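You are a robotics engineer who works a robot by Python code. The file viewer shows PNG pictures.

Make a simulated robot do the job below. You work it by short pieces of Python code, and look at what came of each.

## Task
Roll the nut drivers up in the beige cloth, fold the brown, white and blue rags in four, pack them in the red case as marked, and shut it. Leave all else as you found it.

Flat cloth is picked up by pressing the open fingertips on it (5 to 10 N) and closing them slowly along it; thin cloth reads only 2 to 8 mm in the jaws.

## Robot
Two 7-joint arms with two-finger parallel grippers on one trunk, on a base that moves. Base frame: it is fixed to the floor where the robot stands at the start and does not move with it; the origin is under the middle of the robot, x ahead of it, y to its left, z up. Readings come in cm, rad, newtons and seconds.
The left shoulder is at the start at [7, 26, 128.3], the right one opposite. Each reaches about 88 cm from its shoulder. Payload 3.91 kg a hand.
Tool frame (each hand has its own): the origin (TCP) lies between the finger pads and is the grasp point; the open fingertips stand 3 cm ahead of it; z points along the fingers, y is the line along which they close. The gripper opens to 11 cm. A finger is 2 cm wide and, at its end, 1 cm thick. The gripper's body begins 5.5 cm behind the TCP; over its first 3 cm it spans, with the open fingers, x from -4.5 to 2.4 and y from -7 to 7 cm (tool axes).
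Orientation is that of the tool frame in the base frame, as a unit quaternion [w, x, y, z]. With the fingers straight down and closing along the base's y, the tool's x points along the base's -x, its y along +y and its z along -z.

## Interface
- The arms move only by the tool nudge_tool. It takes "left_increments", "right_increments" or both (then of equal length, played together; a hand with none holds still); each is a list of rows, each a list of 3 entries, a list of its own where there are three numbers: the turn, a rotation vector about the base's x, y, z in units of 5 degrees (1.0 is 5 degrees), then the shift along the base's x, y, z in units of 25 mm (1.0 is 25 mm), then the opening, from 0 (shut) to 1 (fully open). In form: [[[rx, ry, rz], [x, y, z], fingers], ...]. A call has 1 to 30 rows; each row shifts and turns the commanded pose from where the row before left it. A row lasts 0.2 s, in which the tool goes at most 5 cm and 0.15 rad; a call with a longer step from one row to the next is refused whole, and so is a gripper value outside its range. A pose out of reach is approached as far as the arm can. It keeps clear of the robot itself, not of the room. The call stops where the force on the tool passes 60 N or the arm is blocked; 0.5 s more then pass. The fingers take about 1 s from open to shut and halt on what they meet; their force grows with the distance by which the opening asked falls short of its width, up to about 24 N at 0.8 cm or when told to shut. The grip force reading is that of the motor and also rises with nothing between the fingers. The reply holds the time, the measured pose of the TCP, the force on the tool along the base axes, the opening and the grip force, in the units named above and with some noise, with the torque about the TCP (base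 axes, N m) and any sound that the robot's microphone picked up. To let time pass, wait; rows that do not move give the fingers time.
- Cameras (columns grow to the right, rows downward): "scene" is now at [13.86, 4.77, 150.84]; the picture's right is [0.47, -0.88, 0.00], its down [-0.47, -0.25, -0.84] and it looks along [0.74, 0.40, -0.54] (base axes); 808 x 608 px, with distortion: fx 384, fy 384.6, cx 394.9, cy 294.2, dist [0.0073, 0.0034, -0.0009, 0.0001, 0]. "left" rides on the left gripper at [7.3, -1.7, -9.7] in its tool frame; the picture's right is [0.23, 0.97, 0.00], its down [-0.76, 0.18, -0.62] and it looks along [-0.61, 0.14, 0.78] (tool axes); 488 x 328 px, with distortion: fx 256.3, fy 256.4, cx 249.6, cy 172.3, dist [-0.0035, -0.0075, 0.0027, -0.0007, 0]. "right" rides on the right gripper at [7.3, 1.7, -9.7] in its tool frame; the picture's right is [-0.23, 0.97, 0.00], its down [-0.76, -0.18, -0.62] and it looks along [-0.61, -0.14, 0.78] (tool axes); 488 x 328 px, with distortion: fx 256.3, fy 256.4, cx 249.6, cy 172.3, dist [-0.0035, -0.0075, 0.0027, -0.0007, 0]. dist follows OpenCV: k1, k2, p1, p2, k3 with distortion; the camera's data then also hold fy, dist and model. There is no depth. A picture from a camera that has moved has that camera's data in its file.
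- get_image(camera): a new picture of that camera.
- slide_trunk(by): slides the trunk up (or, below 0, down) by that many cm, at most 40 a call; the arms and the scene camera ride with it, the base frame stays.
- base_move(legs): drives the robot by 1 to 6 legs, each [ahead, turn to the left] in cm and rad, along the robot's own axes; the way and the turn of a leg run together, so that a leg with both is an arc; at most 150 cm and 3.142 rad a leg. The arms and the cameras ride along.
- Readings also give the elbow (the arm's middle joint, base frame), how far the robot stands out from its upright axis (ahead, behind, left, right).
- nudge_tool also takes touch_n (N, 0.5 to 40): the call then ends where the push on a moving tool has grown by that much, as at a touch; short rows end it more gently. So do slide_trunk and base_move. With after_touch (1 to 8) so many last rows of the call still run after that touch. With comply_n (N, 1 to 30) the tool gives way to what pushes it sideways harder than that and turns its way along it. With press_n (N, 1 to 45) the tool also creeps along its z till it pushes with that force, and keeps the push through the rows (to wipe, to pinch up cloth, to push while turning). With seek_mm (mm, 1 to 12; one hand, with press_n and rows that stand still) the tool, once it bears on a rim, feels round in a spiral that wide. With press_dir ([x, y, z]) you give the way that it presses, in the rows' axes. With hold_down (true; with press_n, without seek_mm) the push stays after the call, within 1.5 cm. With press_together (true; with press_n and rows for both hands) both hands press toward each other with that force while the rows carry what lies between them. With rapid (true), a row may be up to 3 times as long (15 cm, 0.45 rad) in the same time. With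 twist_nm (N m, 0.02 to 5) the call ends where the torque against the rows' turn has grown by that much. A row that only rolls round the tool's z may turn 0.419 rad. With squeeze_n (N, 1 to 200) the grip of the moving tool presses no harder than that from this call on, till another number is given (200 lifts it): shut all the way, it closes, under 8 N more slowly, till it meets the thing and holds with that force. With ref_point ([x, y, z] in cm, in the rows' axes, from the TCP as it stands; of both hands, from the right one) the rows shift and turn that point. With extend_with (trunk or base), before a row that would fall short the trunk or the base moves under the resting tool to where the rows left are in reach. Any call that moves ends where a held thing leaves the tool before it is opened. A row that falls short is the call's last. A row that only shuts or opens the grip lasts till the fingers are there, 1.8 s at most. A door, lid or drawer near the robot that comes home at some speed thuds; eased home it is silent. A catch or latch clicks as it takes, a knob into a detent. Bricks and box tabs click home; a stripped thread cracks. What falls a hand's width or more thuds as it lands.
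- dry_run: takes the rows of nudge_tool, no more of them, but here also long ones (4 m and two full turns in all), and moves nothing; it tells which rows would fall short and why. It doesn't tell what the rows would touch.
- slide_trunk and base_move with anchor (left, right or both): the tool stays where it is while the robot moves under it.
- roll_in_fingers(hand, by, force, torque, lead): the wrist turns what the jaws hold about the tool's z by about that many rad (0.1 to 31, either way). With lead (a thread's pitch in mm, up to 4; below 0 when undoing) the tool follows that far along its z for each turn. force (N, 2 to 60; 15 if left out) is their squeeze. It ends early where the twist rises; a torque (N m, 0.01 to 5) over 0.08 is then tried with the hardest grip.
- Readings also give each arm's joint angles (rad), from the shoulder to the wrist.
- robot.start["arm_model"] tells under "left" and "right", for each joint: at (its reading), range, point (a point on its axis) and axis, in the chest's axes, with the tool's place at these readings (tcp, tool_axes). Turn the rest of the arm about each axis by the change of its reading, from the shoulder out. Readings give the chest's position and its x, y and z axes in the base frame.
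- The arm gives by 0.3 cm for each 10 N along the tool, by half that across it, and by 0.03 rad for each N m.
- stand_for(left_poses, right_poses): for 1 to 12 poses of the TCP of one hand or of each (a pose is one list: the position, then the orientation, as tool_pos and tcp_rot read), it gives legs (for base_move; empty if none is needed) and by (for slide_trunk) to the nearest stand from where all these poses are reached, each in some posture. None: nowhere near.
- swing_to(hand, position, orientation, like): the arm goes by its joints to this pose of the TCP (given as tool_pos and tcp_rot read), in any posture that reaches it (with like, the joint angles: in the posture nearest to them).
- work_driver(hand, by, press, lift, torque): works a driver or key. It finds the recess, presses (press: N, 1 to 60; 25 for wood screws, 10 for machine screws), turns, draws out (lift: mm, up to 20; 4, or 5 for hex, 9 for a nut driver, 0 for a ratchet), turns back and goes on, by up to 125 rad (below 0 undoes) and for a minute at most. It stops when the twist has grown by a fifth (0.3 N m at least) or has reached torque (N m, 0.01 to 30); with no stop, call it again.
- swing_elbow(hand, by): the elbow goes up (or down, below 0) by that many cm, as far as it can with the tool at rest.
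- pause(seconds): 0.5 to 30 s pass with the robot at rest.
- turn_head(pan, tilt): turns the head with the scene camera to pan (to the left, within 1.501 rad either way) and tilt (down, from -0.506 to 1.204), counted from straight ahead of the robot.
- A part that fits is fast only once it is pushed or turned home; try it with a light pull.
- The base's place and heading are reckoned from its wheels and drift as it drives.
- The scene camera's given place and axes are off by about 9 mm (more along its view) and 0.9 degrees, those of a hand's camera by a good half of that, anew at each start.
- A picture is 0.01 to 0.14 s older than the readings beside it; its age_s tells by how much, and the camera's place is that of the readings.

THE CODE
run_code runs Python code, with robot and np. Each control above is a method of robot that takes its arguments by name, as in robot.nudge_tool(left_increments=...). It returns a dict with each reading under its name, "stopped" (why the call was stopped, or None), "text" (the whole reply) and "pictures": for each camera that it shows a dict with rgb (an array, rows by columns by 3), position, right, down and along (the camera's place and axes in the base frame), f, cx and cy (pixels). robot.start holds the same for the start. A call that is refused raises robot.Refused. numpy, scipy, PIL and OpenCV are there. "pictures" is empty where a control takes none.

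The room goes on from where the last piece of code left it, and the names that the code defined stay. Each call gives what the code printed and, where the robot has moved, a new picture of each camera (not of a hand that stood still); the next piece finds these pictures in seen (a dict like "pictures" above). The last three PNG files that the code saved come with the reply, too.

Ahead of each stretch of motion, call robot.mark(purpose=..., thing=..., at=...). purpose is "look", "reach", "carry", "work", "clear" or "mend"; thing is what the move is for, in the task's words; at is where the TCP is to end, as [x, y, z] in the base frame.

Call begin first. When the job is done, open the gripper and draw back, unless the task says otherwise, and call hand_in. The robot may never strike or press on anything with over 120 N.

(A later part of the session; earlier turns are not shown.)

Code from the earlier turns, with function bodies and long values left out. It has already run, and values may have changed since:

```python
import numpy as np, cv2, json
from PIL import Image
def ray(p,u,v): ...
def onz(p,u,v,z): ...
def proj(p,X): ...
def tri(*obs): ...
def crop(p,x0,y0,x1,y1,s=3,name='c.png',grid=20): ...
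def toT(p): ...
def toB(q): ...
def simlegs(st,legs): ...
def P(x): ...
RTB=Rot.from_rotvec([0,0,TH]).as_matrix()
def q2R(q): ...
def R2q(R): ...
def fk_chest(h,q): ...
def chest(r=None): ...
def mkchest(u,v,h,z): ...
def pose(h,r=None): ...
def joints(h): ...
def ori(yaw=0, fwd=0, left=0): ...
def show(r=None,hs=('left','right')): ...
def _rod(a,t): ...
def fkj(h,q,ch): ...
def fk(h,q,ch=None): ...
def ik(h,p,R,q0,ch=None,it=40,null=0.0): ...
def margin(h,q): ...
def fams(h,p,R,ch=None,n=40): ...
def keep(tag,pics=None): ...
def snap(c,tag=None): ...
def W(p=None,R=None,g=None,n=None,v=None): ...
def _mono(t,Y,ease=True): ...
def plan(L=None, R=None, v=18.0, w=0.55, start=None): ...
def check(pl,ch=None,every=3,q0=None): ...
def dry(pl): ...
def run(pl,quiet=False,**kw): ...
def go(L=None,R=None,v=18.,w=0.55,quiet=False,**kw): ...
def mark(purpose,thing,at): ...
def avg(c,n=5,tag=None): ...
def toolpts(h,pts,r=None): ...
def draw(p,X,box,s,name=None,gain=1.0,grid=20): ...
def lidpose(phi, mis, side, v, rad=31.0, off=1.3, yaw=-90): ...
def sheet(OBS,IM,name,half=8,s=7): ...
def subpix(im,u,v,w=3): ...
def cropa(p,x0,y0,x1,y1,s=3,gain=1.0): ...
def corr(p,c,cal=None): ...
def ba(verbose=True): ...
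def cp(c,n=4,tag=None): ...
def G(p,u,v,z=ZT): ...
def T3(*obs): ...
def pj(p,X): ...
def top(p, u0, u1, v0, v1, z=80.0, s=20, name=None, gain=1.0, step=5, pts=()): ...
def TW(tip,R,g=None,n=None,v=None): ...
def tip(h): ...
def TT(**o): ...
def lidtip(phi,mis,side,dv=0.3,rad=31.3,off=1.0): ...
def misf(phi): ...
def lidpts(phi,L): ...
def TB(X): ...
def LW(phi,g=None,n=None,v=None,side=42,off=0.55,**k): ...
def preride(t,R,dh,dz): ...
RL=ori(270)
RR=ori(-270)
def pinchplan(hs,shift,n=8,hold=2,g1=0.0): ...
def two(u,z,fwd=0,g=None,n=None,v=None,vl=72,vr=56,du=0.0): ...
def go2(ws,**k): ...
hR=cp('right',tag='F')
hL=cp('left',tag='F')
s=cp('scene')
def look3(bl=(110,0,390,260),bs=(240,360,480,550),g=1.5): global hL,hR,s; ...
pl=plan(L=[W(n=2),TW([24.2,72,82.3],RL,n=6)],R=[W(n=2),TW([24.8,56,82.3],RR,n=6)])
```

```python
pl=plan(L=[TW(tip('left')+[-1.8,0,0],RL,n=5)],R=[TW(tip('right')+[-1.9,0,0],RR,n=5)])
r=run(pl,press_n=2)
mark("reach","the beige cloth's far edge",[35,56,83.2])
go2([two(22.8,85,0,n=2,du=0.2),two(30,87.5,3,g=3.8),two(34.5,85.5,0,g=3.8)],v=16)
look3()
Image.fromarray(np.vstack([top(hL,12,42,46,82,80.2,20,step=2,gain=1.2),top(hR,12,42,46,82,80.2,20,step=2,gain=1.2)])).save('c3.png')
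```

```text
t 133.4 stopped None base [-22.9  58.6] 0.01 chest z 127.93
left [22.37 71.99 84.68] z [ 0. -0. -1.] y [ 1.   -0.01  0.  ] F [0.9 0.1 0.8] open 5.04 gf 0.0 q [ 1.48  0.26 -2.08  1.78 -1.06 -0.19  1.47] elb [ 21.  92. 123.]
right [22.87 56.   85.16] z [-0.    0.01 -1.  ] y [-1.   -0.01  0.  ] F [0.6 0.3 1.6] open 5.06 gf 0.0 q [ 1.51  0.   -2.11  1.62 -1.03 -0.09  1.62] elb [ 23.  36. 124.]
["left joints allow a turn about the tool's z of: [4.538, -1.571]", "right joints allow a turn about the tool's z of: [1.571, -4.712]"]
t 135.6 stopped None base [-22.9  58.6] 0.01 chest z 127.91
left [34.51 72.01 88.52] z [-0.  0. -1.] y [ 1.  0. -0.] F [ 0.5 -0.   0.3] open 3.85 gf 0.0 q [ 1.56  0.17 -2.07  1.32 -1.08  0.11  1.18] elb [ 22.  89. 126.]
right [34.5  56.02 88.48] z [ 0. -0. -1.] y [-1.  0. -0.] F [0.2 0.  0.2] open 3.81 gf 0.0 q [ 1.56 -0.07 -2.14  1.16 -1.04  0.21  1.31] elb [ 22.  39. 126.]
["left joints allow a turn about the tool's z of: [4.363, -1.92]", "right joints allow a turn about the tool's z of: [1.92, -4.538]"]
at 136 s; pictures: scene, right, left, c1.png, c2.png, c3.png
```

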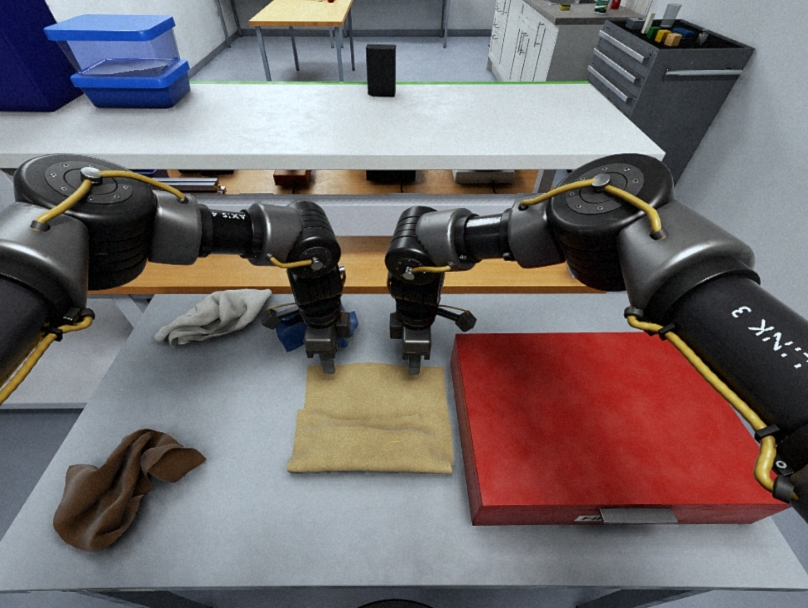

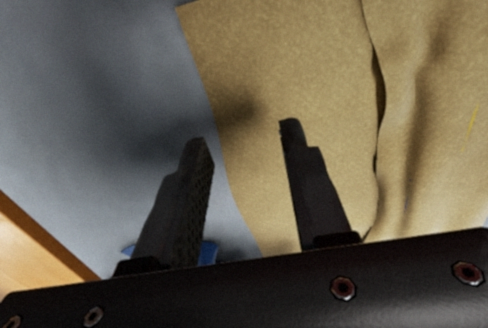

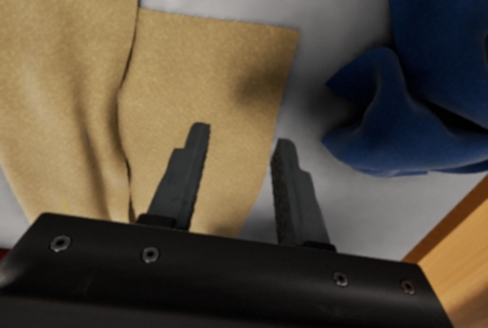

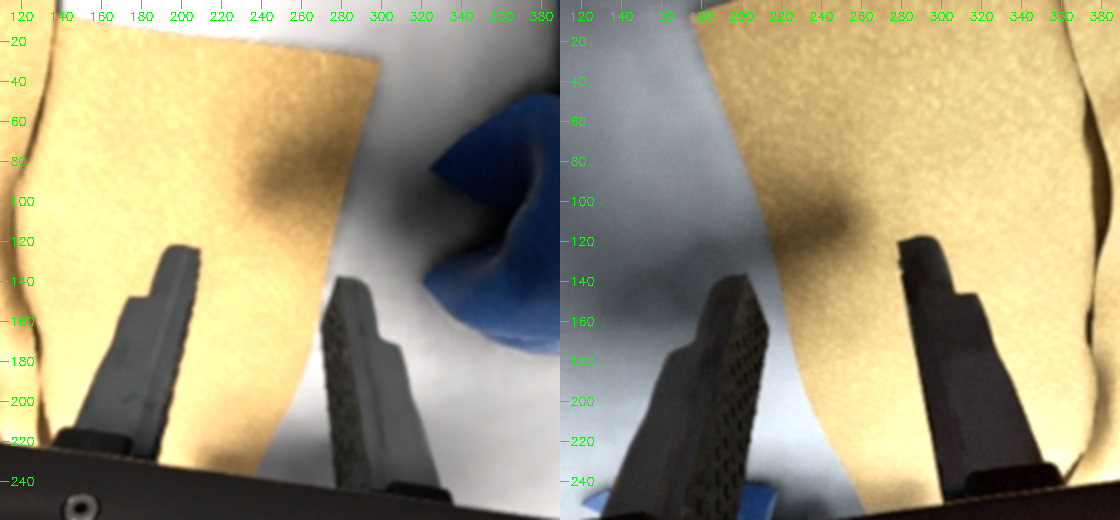

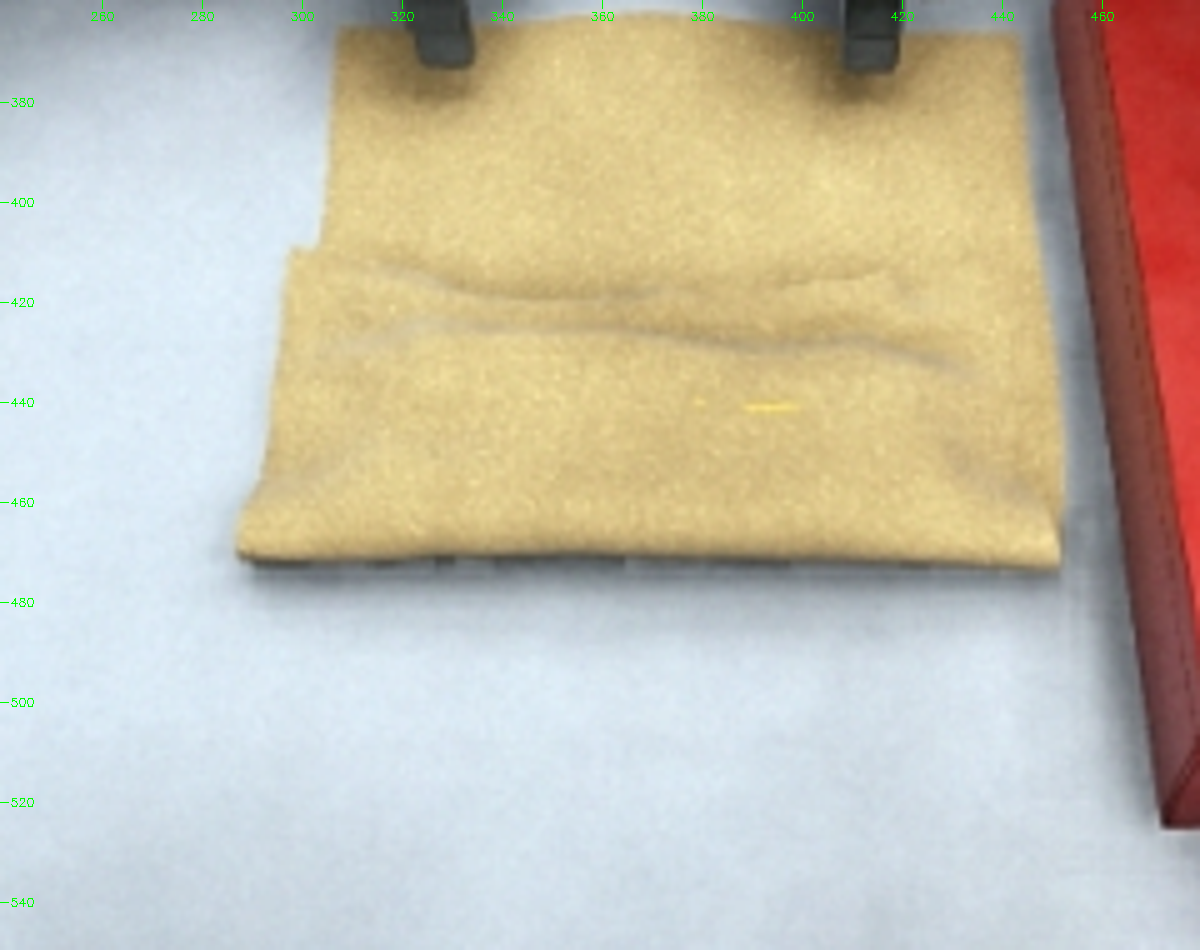

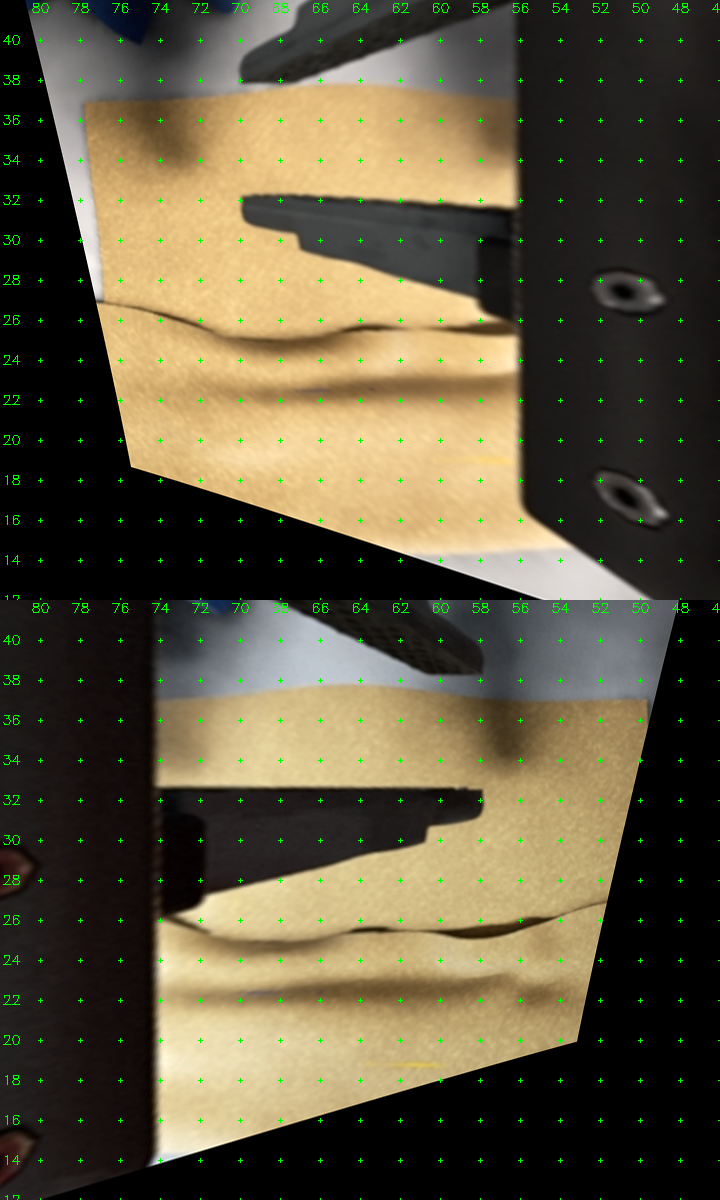

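```python
go2([two(34.5,80.45,0,v=9)],quiet=True)
mark("work","the beige cloth",[13,56,86])
r=run(pinchplan(('left','right'),{'left':[-1.6,0,0],'right':[-1.6,0,0]},n=7,hold=2),press_n=7)
ws=[two(32.4,82.3,0,n=2),two(30.7,85.3,2,n=2),two(27,88.8,6,n=2),two(22.8,89.9,11,n=2),two(18.4,88.8,18,n=2)]
pl=plan(L=[w[0] for w in ws],R=[w[1] for w in ws],v=14);check(pl);dry(pl);run(pl)
look3(bs=(240,340,480,530))
```

```text
t 139.0 stopped None base [-22.9  58.6] 0.01 chest z 127.91
left [33.04 72.   83.19] z [ 0.01 -0.   -1.  ] y [1.   0.   0.01] F [2.  0.  7.2] open 0.73 gf 7.7 q [ 1.45  0.16 -2.09  1.29 -1.02  0.02  1.16] elb [ 21.  89. 122.]
right [32.97 56.04 83.16] z [ 0.  0. -1.] y [-1.  0. -0.] F [1.5 0.4 6.8] open 0.77 gf 5.3 q [ 1.46 -0.09 -2.16  1.12 -0.99  0.14  1.29] elb [ 22.  39. 122.]
["left joints allow a turn about the tool's z of: [4.363, -2.094]", "right joints allow a turn about the tool's z of: [2.094, -4.538]"]
left rows 10 worst (np.float64(0.0), 10) min margin 0.21 q end [ 1.62  0.16 -2.13  2.26 -1.25 -0.58  2.06] elbow [ 21.  89. 121.] [ 22.  94. 128.]
right rows 10 worst (np.float64(0.0), 10) min margin 0.2 q end [ 1.63 -0.11 -2.08  2.07 -1.27 -0.45  2.19] elbow [ 22.  34. 121.] [ 23.  40. 129.]
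DRY(x1): ['every row is in reach']
t 141.5 stopped None base [-22.9  58.6] 0.01 chest z 128.02
left [17.31 71.97 91.31] z [ 0.31  0.01 -0.95] y [0.95 0.   0.31] F [0.3 0.2 0.3] open 0.2 gf 24.4 q [ 1.62  0.14 -2.15  2.25 -1.23 -0.58  2.07] elb [ 22.  88. 128.]
right [17.4  55.95 91.31] z [ 0.3  -0.   -0.95] y [-0.95 -0.   -0.3 ] F [0.  0.1 0.9] open 0.2 gf 23.7 q [ 1.62 -0.11 -2.09  2.06 -1.26 -0.45  2.18] elb [ 22.  40. 128.]
["left joints allow a turn about the tool's z of: [5.061, -0.873]", "right joints allow a turn about the tool's z of: [0.698, -5.236]"]
at 142 s; pictures: scene, right, left, c1.png, c2.png
```

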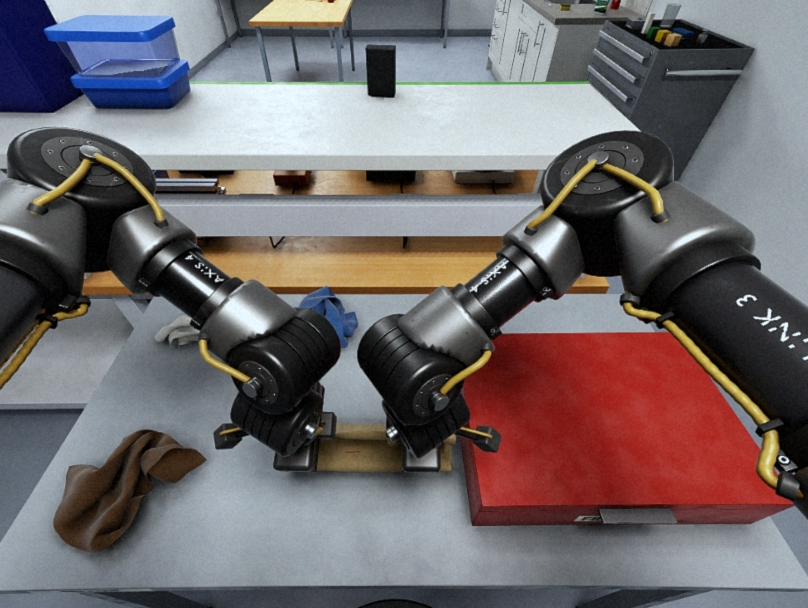

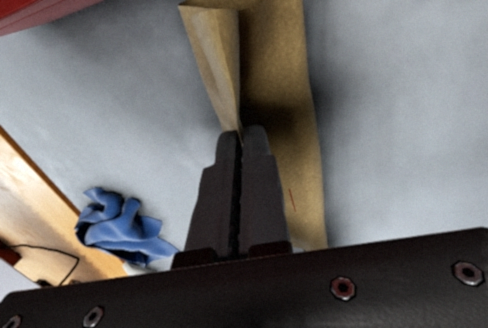

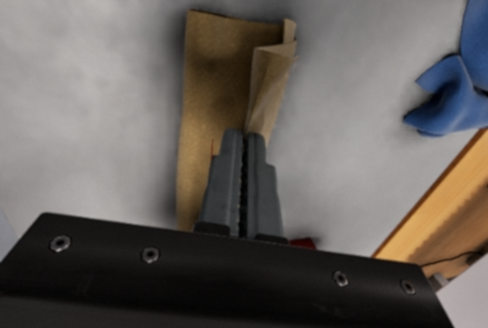

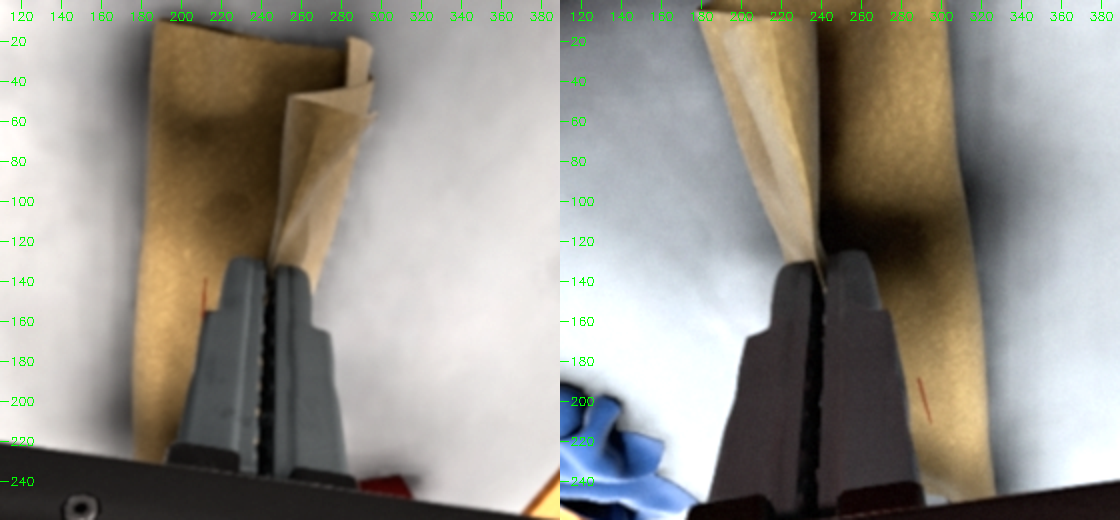

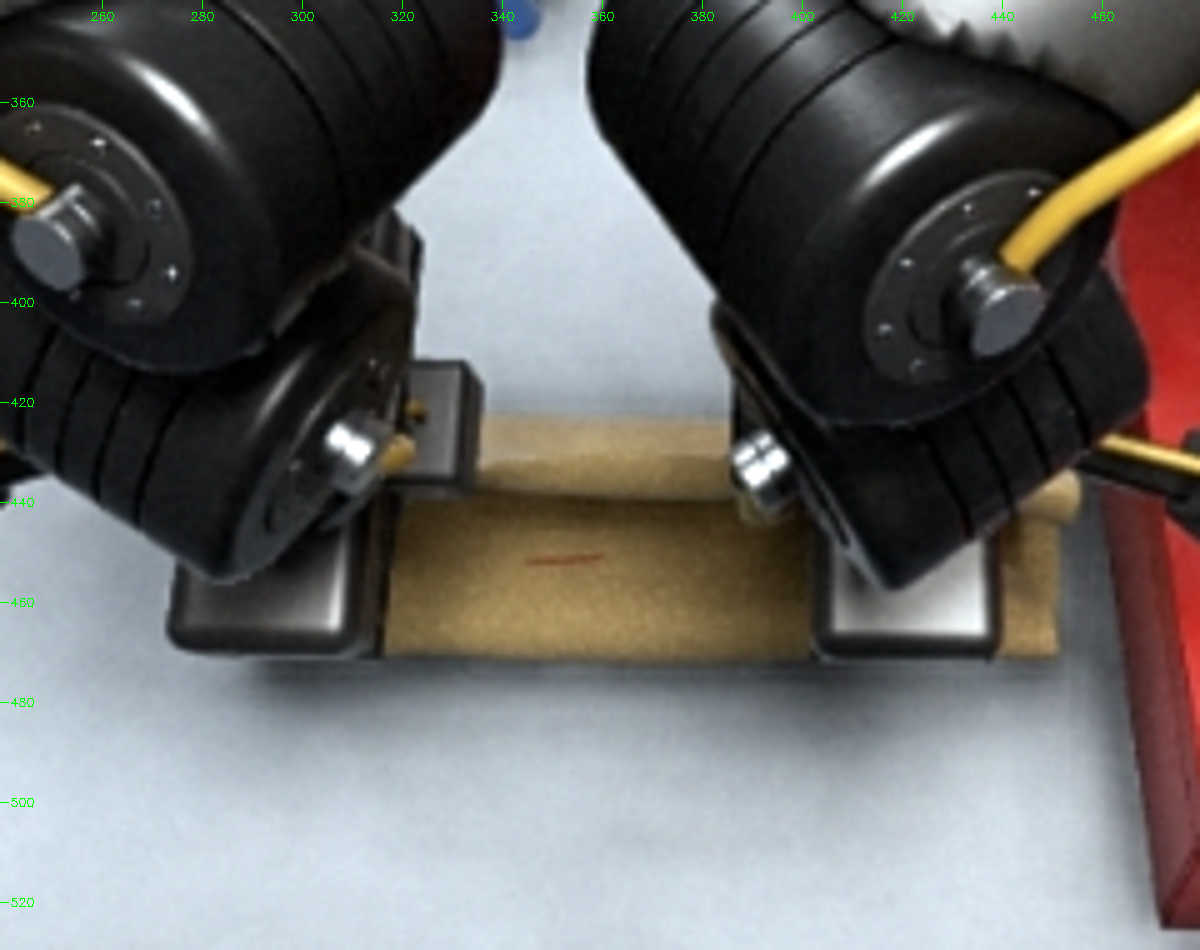

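```python
ws=[two(15.3,86,25,n=2),two(13.6,83.6,31,n=2),two(13.0,82.2,34,n=2)]
pl=plan(L=[w[0] for w in ws],R=[w[1] for w in ws],v=10);check(pl);dry(pl);run(pl)
look3(bs=(240,380,480,570))
Image.fromarray(np.vstack([top(hL,4,30,46,82,81,22,step=2,gain=1.2),top(hR,4,30,46,82,81,22,step=2,gain=1.2)])).save('c3.png')
```

```text
left rows 7 worst (np.float64(2.94), 7) min margin 0.04 q end [ 1.43 -0.23 -2.53  2.26 -1.43 -0.97  2.72] elbow [ 20.  74. 120.] [ 22.  88. 128.]
right rows 7 worst (np.float64(3.08), 7) min margin 0.04 q end [ 1.42 -0.36 -2.37  2.07 -1.43 -0.81  2.63] elbow [ 19.  40. 120.] [ 22.  49. 128.]
DRY(x1): ['left hand would fall short: row 2, 3, 4, 5, 6, 7 (row 2: the arm would meet the other arm; short by 0.4 cm and 0.017 rad; another posture of the arm reaches the last pose; with extend_with the robot looks for a place from which the rows are in reach)', 'right hand would fall short: row 5, 6, 7 (row 5: joint 2, 5 at its end (1 is at the shoulder); short by 0.8 cm and 0.035 rad; the last pose is in reach with the trunk moved by 5.0 cm; with extend_with the robot looks for a place from which the rows are in reach)']
t 142.5 stopped None base [-22.9  58.6] 0.01 chest z 127.91
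left [15.61 72.03 90.11] z [ 0.37 -0.   -0.93] y [ 0.93 -0.    0.37] F [ 0.5 -0.4 -0.3] open 0.2 gf 24.0 q [ 1.58  0.06 -2.23  2.31 -1.31 -0.73  2.26] elb [ 22.  85. 126.]
right [15.23 55.99 89.87] z [ 0.39  0.   -0.92] y [-0.92 -0.01 -0.39] F [ 0.1 -0.2  0.9] open 0.2 gf 23.7 q [ 1.62 -0.25 -2.21  2.12 -1.28 -0.57  2.41] elb [ 21.  45. 128.]
['left hand out of reach, approached as far as the arm can: row 2 (row 2: the arm would meet the other arm; short by 0.4 cm and 0.017 rad)', "left joints allow a turn about the tool's z of: [5.236, -0.698]", "right joints allow a turn about the tool's z of: [0.175, -5.411]"]
at 143 s; pictures: scene, right, left, c1.png, c2.png, c3.png
```

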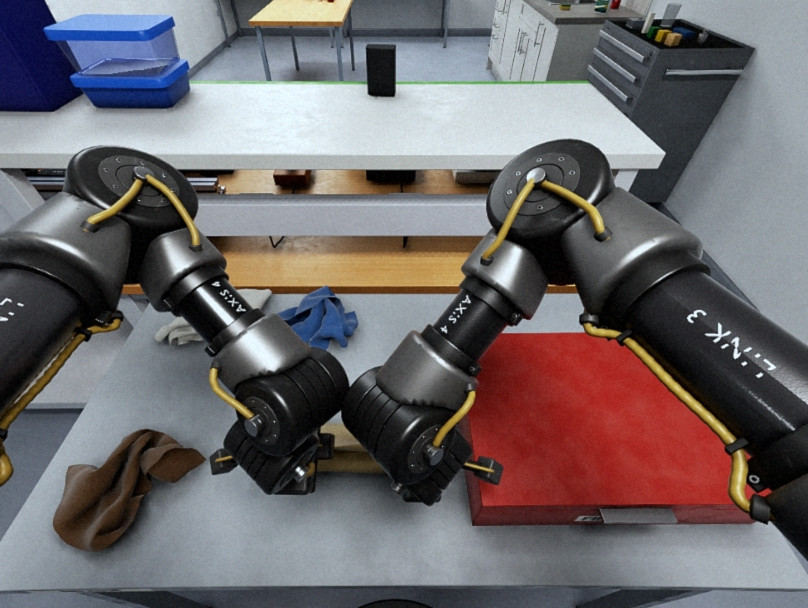

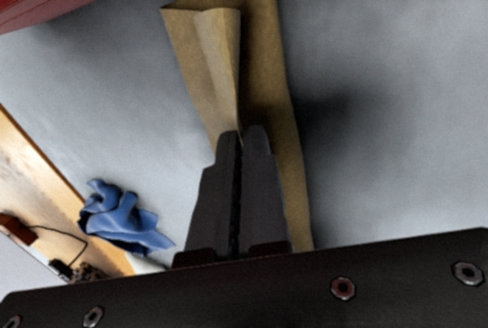

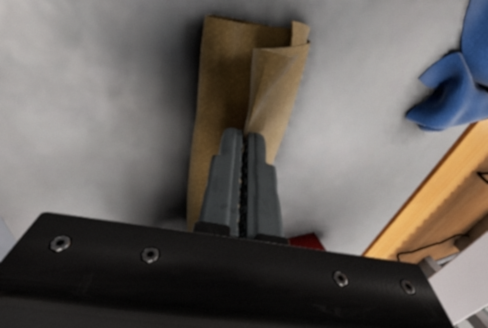

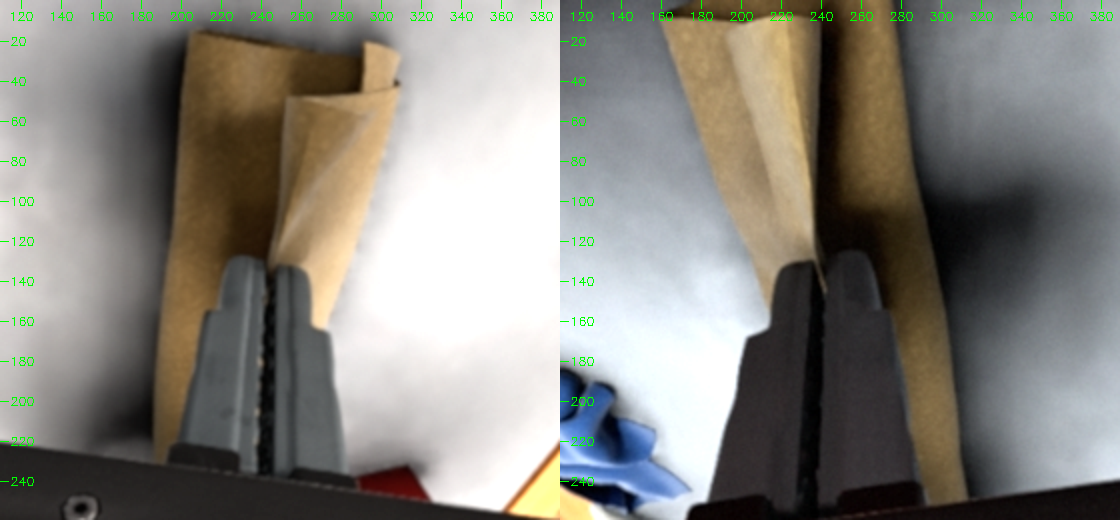

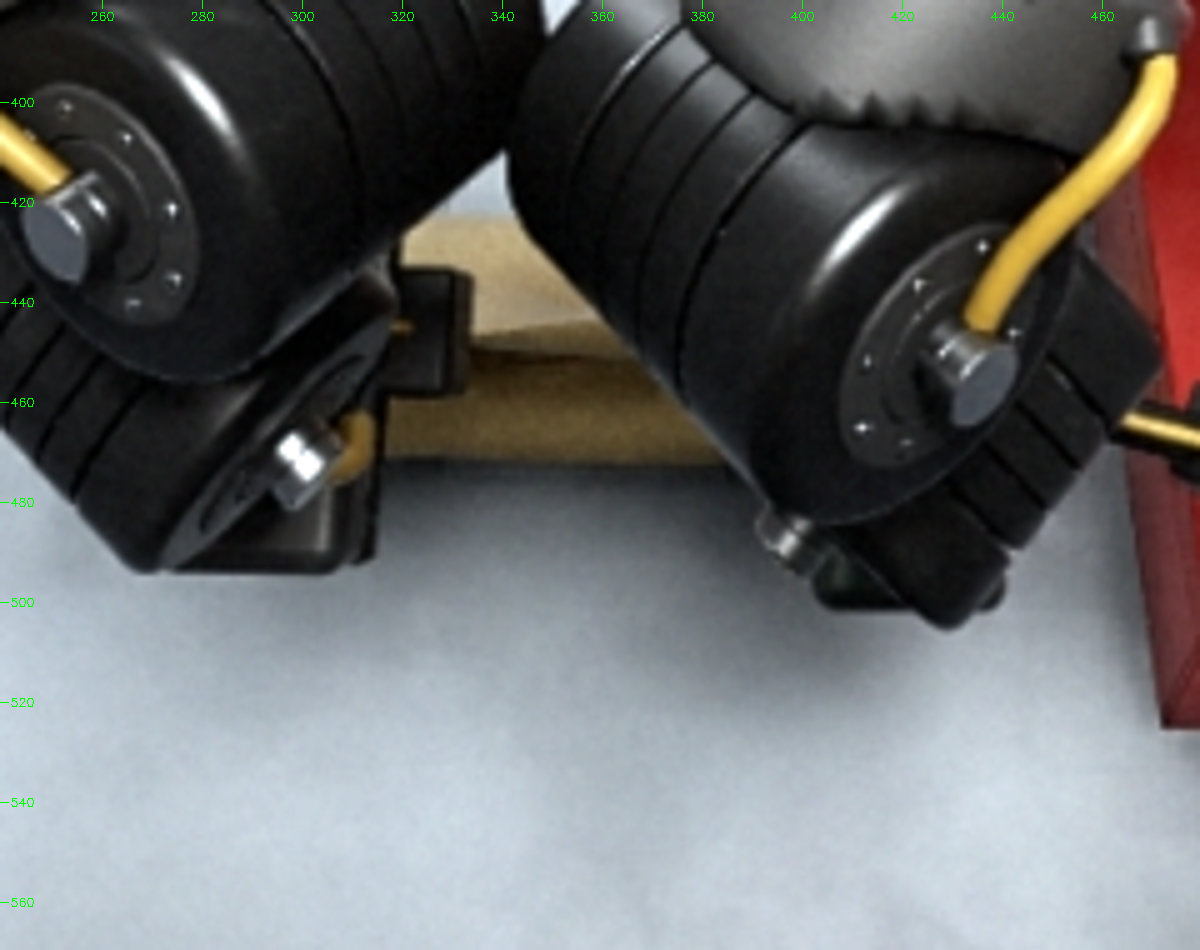

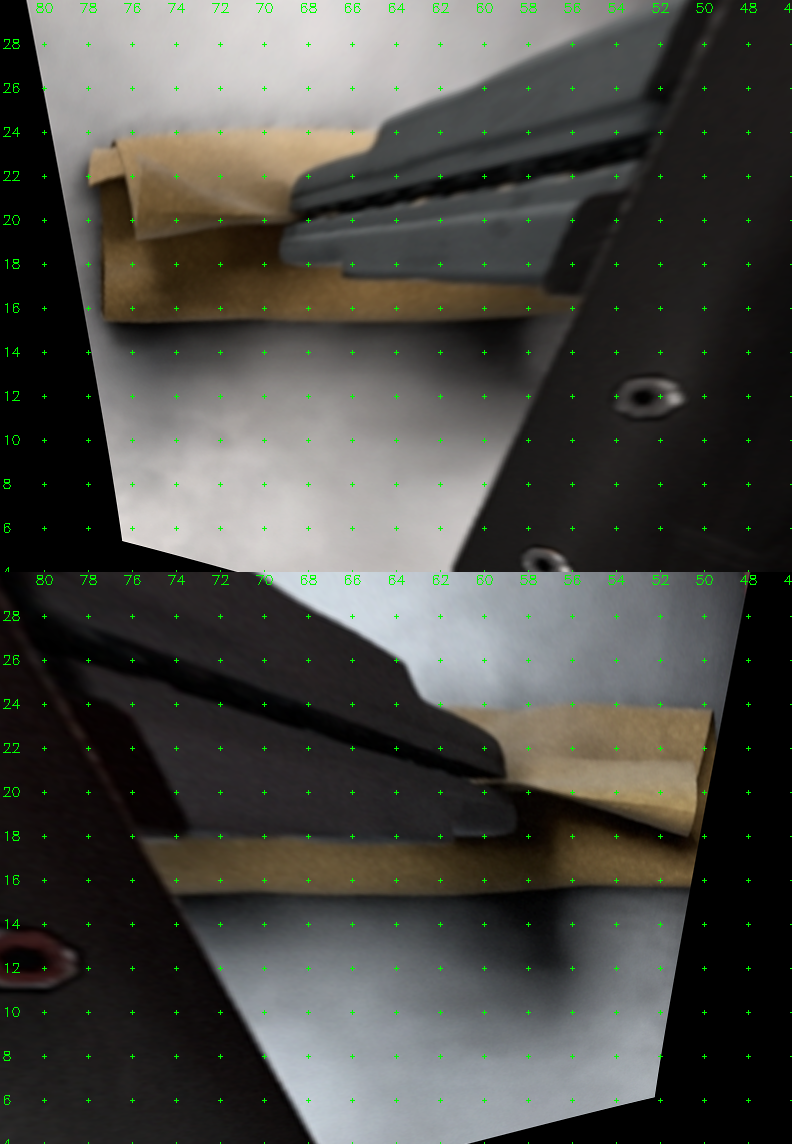

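```python
def dry(pl,quiet=False):
    n=len(next(iter(pl.values()))['rows']);k=int(np.ceil(n/30));kw={}
    for h,o in pl.items():
        idx=list(range(0,n,k))+[n];Pp=o['P'][idx];Rr=o['R'][idx];dP=np.diff(Pp,axis=0);dR=(Rr[1:]*Rr[:-1].inv()).as_rotvec()
        kw[h+'_increments']=[[(RTB@dR[i]/np.radians(5)).tolist(),(RTB@dP[i]/2.5).tolist(),float(o['G'][idx[i+1]])] for i in range(len(dP))]
    t=robot.dry_run(**kw)['text'];ok='every row is in reach' in t
    if not ok or not quiet: print('DRY(x%d):'%k,[l for l in t.split('\n') if not l.startswith(('time','left_','right_','trunk travel','robot x','stands','chest','head'))])
    return ok
class Short(Exception): pass
def go(L=None,R=None,v=18.,w=0.55,quiet=False,**kw):
    pl=plan(L,R,v,w)
    if max(np.linalg.norm(o['P']-o['P'][0],axis=1).max() for o in pl.values())>1.5 and not dry(pl,True): check(pl);raise Short('dry run falls short; nothing moved')
    r=run(pl,quiet,**kw)
    if r['stopped'] or 'out of reach' in r['text']: show();raise Short('stopped')
    return r
def two(u,z,fwd=0,g=None,n=None,v=None,vl=72,vr=56,du=0.0,lean=0):
    return TW([u-du,vl,z],ori(270,fwd,-lean),g,n,v),TW([u+du,vr,z],ori(-270,fwd,lean),g,n,v)
go2([two(14.6,85,16,n=3,lean=4),two(13.3,83.2,13,n=2,lean=6),two(13.0,82.0,12,n=2,lean=6)],v=10)
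look3(bs=(240,380,480,570))
Image.fromarray(np.vstack([top(hL,4,30,46,82,81,22,step=2,gain=1.2),top(hR,4,30,46,82,81,22,step=2,gain=1.2)])).save('c3.png')
```

```text
t 144.4 stopped None base [-22.9  58.6] 0.01 chest z 127.91
left [12.33 72.27 84.84] z [ 0.21 -0.1  -0.97] y [0.98 0.02 0.21] F [ 0.6 -0.1  0.2] open 0.2 gf 24.2 q [ 1.41  0.27 -2.17  2.23 -1.09 -0.74  1.87] elb [ 21.  93. 120.]
right [12.44 55.68 84.84] z [ 0.21  0.1  -0.97] y [-0.98  0.01 -0.21] F [0.5 0.3 1.1] open 0.2 gf 23.2 q [ 1.47 -0.07 -2.2   2.08 -1.07 -0.61  2.1 ] elb [ 22.  38. 122.]
["left joints allow a turn about the tool's z of: [4.887, -1.047]", "right joints allow a turn about the tool's z of: [0.873, -5.236]"]
at 144 s; pictures: scene, right, left, c1.png, c2.png, c3.png
```

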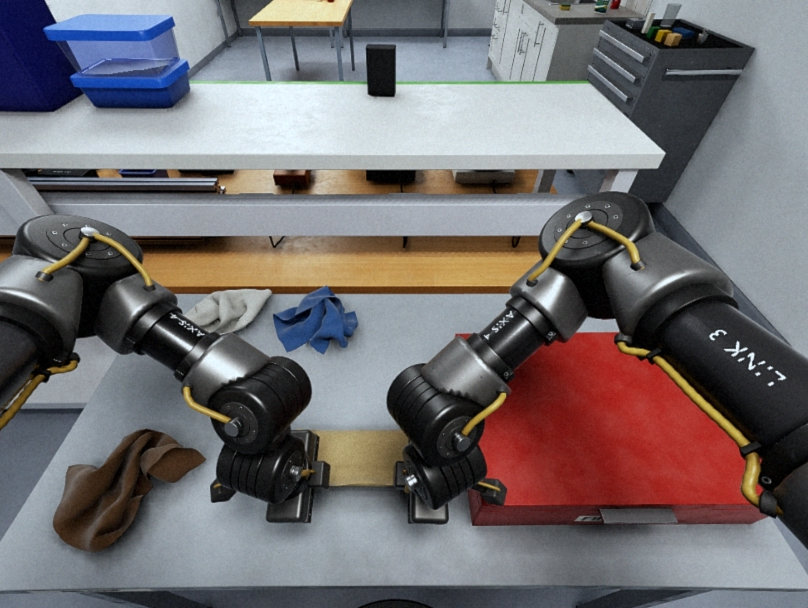

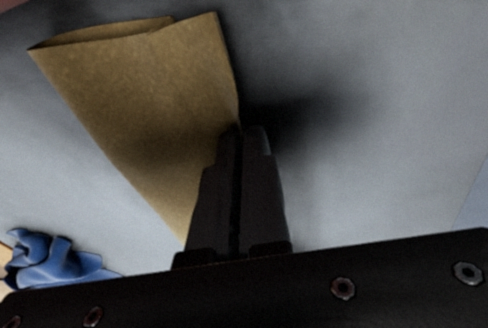

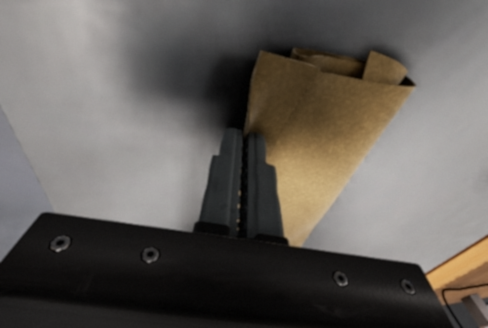

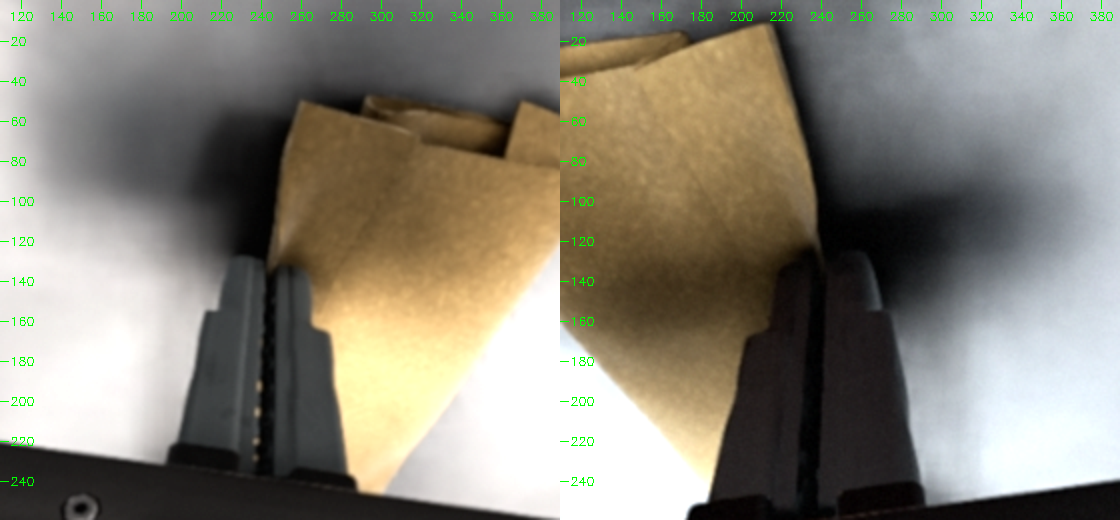

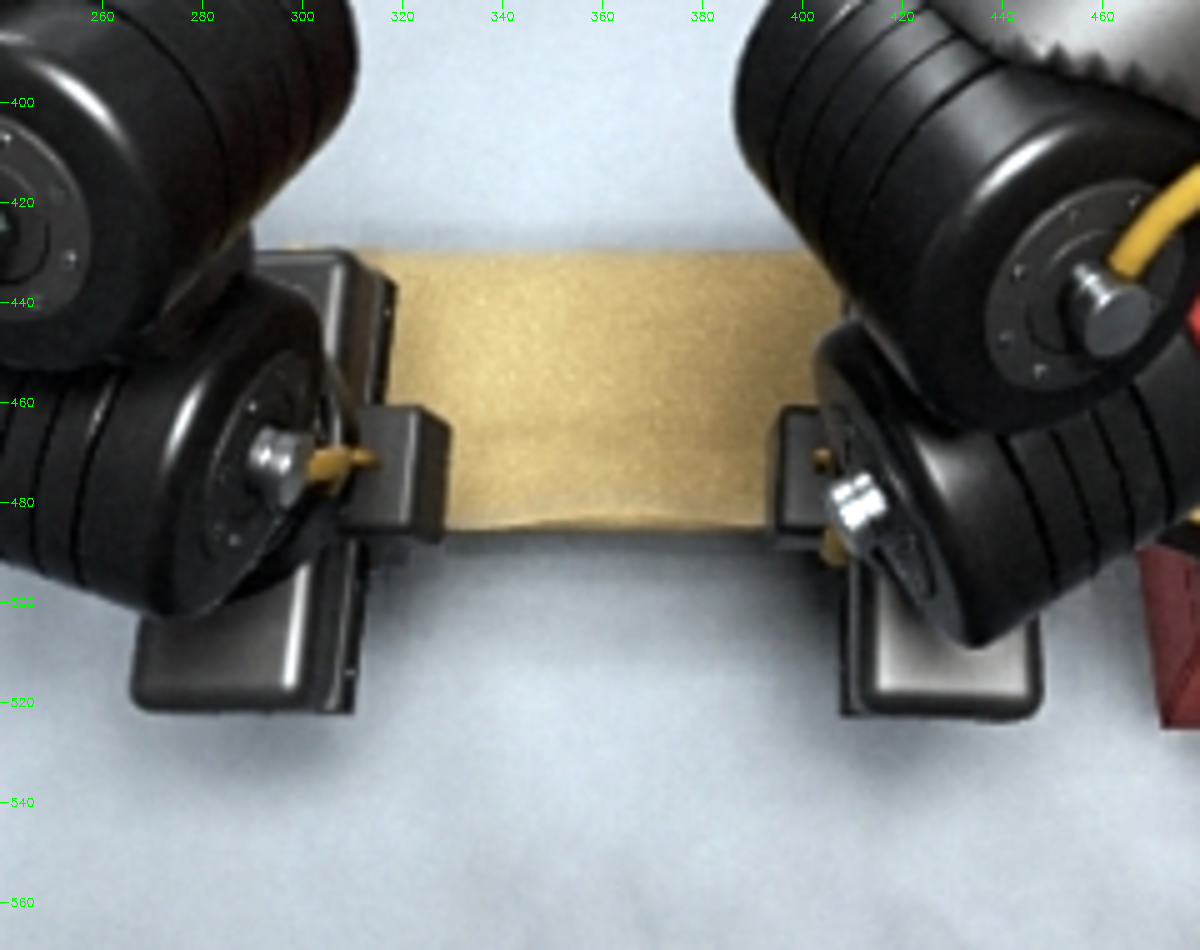

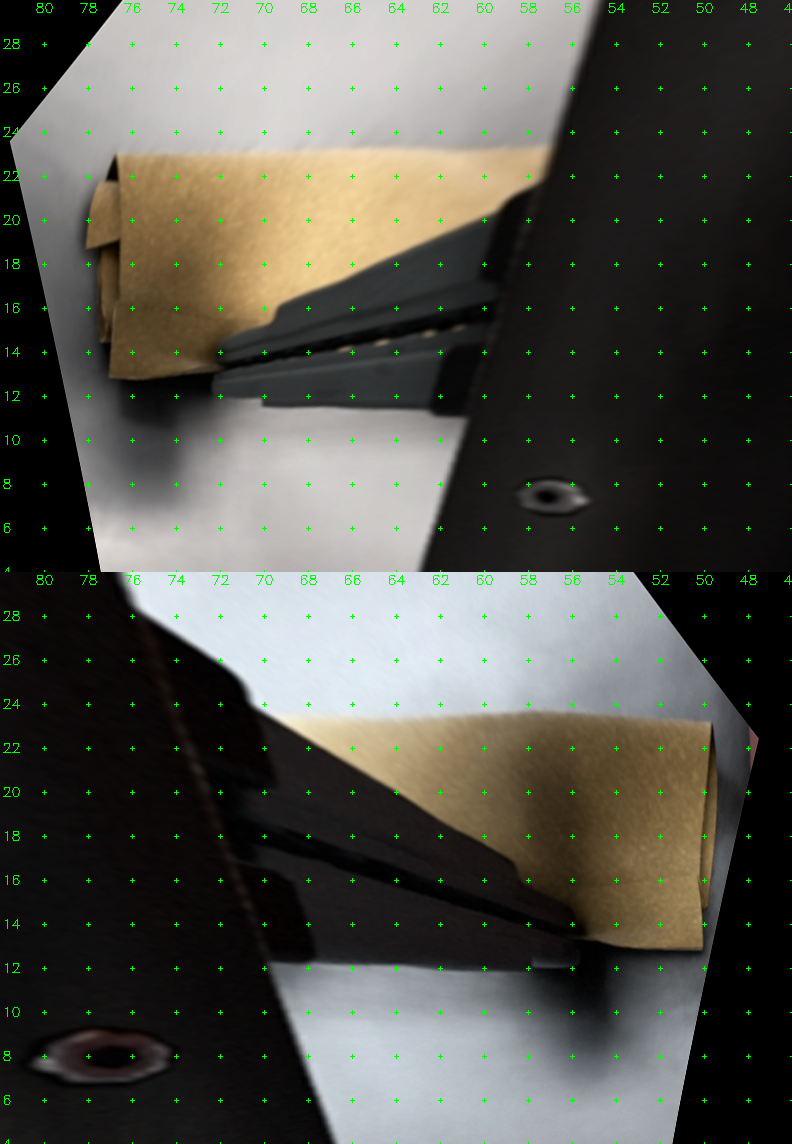

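```python
go2([two(12.7,82.3,8,g=2.0,n=2,lean=5),two(13.6,83.4,0,g=6,n=4,lean=3),two(13.6,83.4,0,n=1,lean=3)],v=10)
look3(bs=(240,380,480,570))
Image.fromarray(np.vstack([top(hL,4,30,46,82,81,22,step=2,gain=1.3),top(hR,4,30,46,82,81,22,step=2,gain=1.3)])).save('c3.png')
```

```text
t 146.1 stopped None base [-22.9  58.6] 0.01 chest z 128.04
left [13.65 72.21 86.44] z [-0.   -0.05 -1.  ] y [ 1.  0. -0.] F [ 0.5 -0.1  0.1] open 5.98 gf 0.0 q [ 1.49  0.29 -2.11  2.12 -1.06 -0.36  1.74] elb [ 21.  93. 123.]
right [13.56 55.88 86.44] z [-0.    0.06 -1.  ] y [-1. -0.  0.] F [0.2 0.7 0.2] open 5.98 gf 0.1 q [ 1.51  0.   -2.12  1.97 -1.03 -0.27  1.92] elb [ 23.  36. 124.]
["left joints allow a turn about the tool's z of: [4.712, -1.222]", "right joints allow a turn about the tool's z of: [1.047, -5.061]"]
at 146 s; pictures: scene, right, left, c1.png, c2.png, c3.png
```

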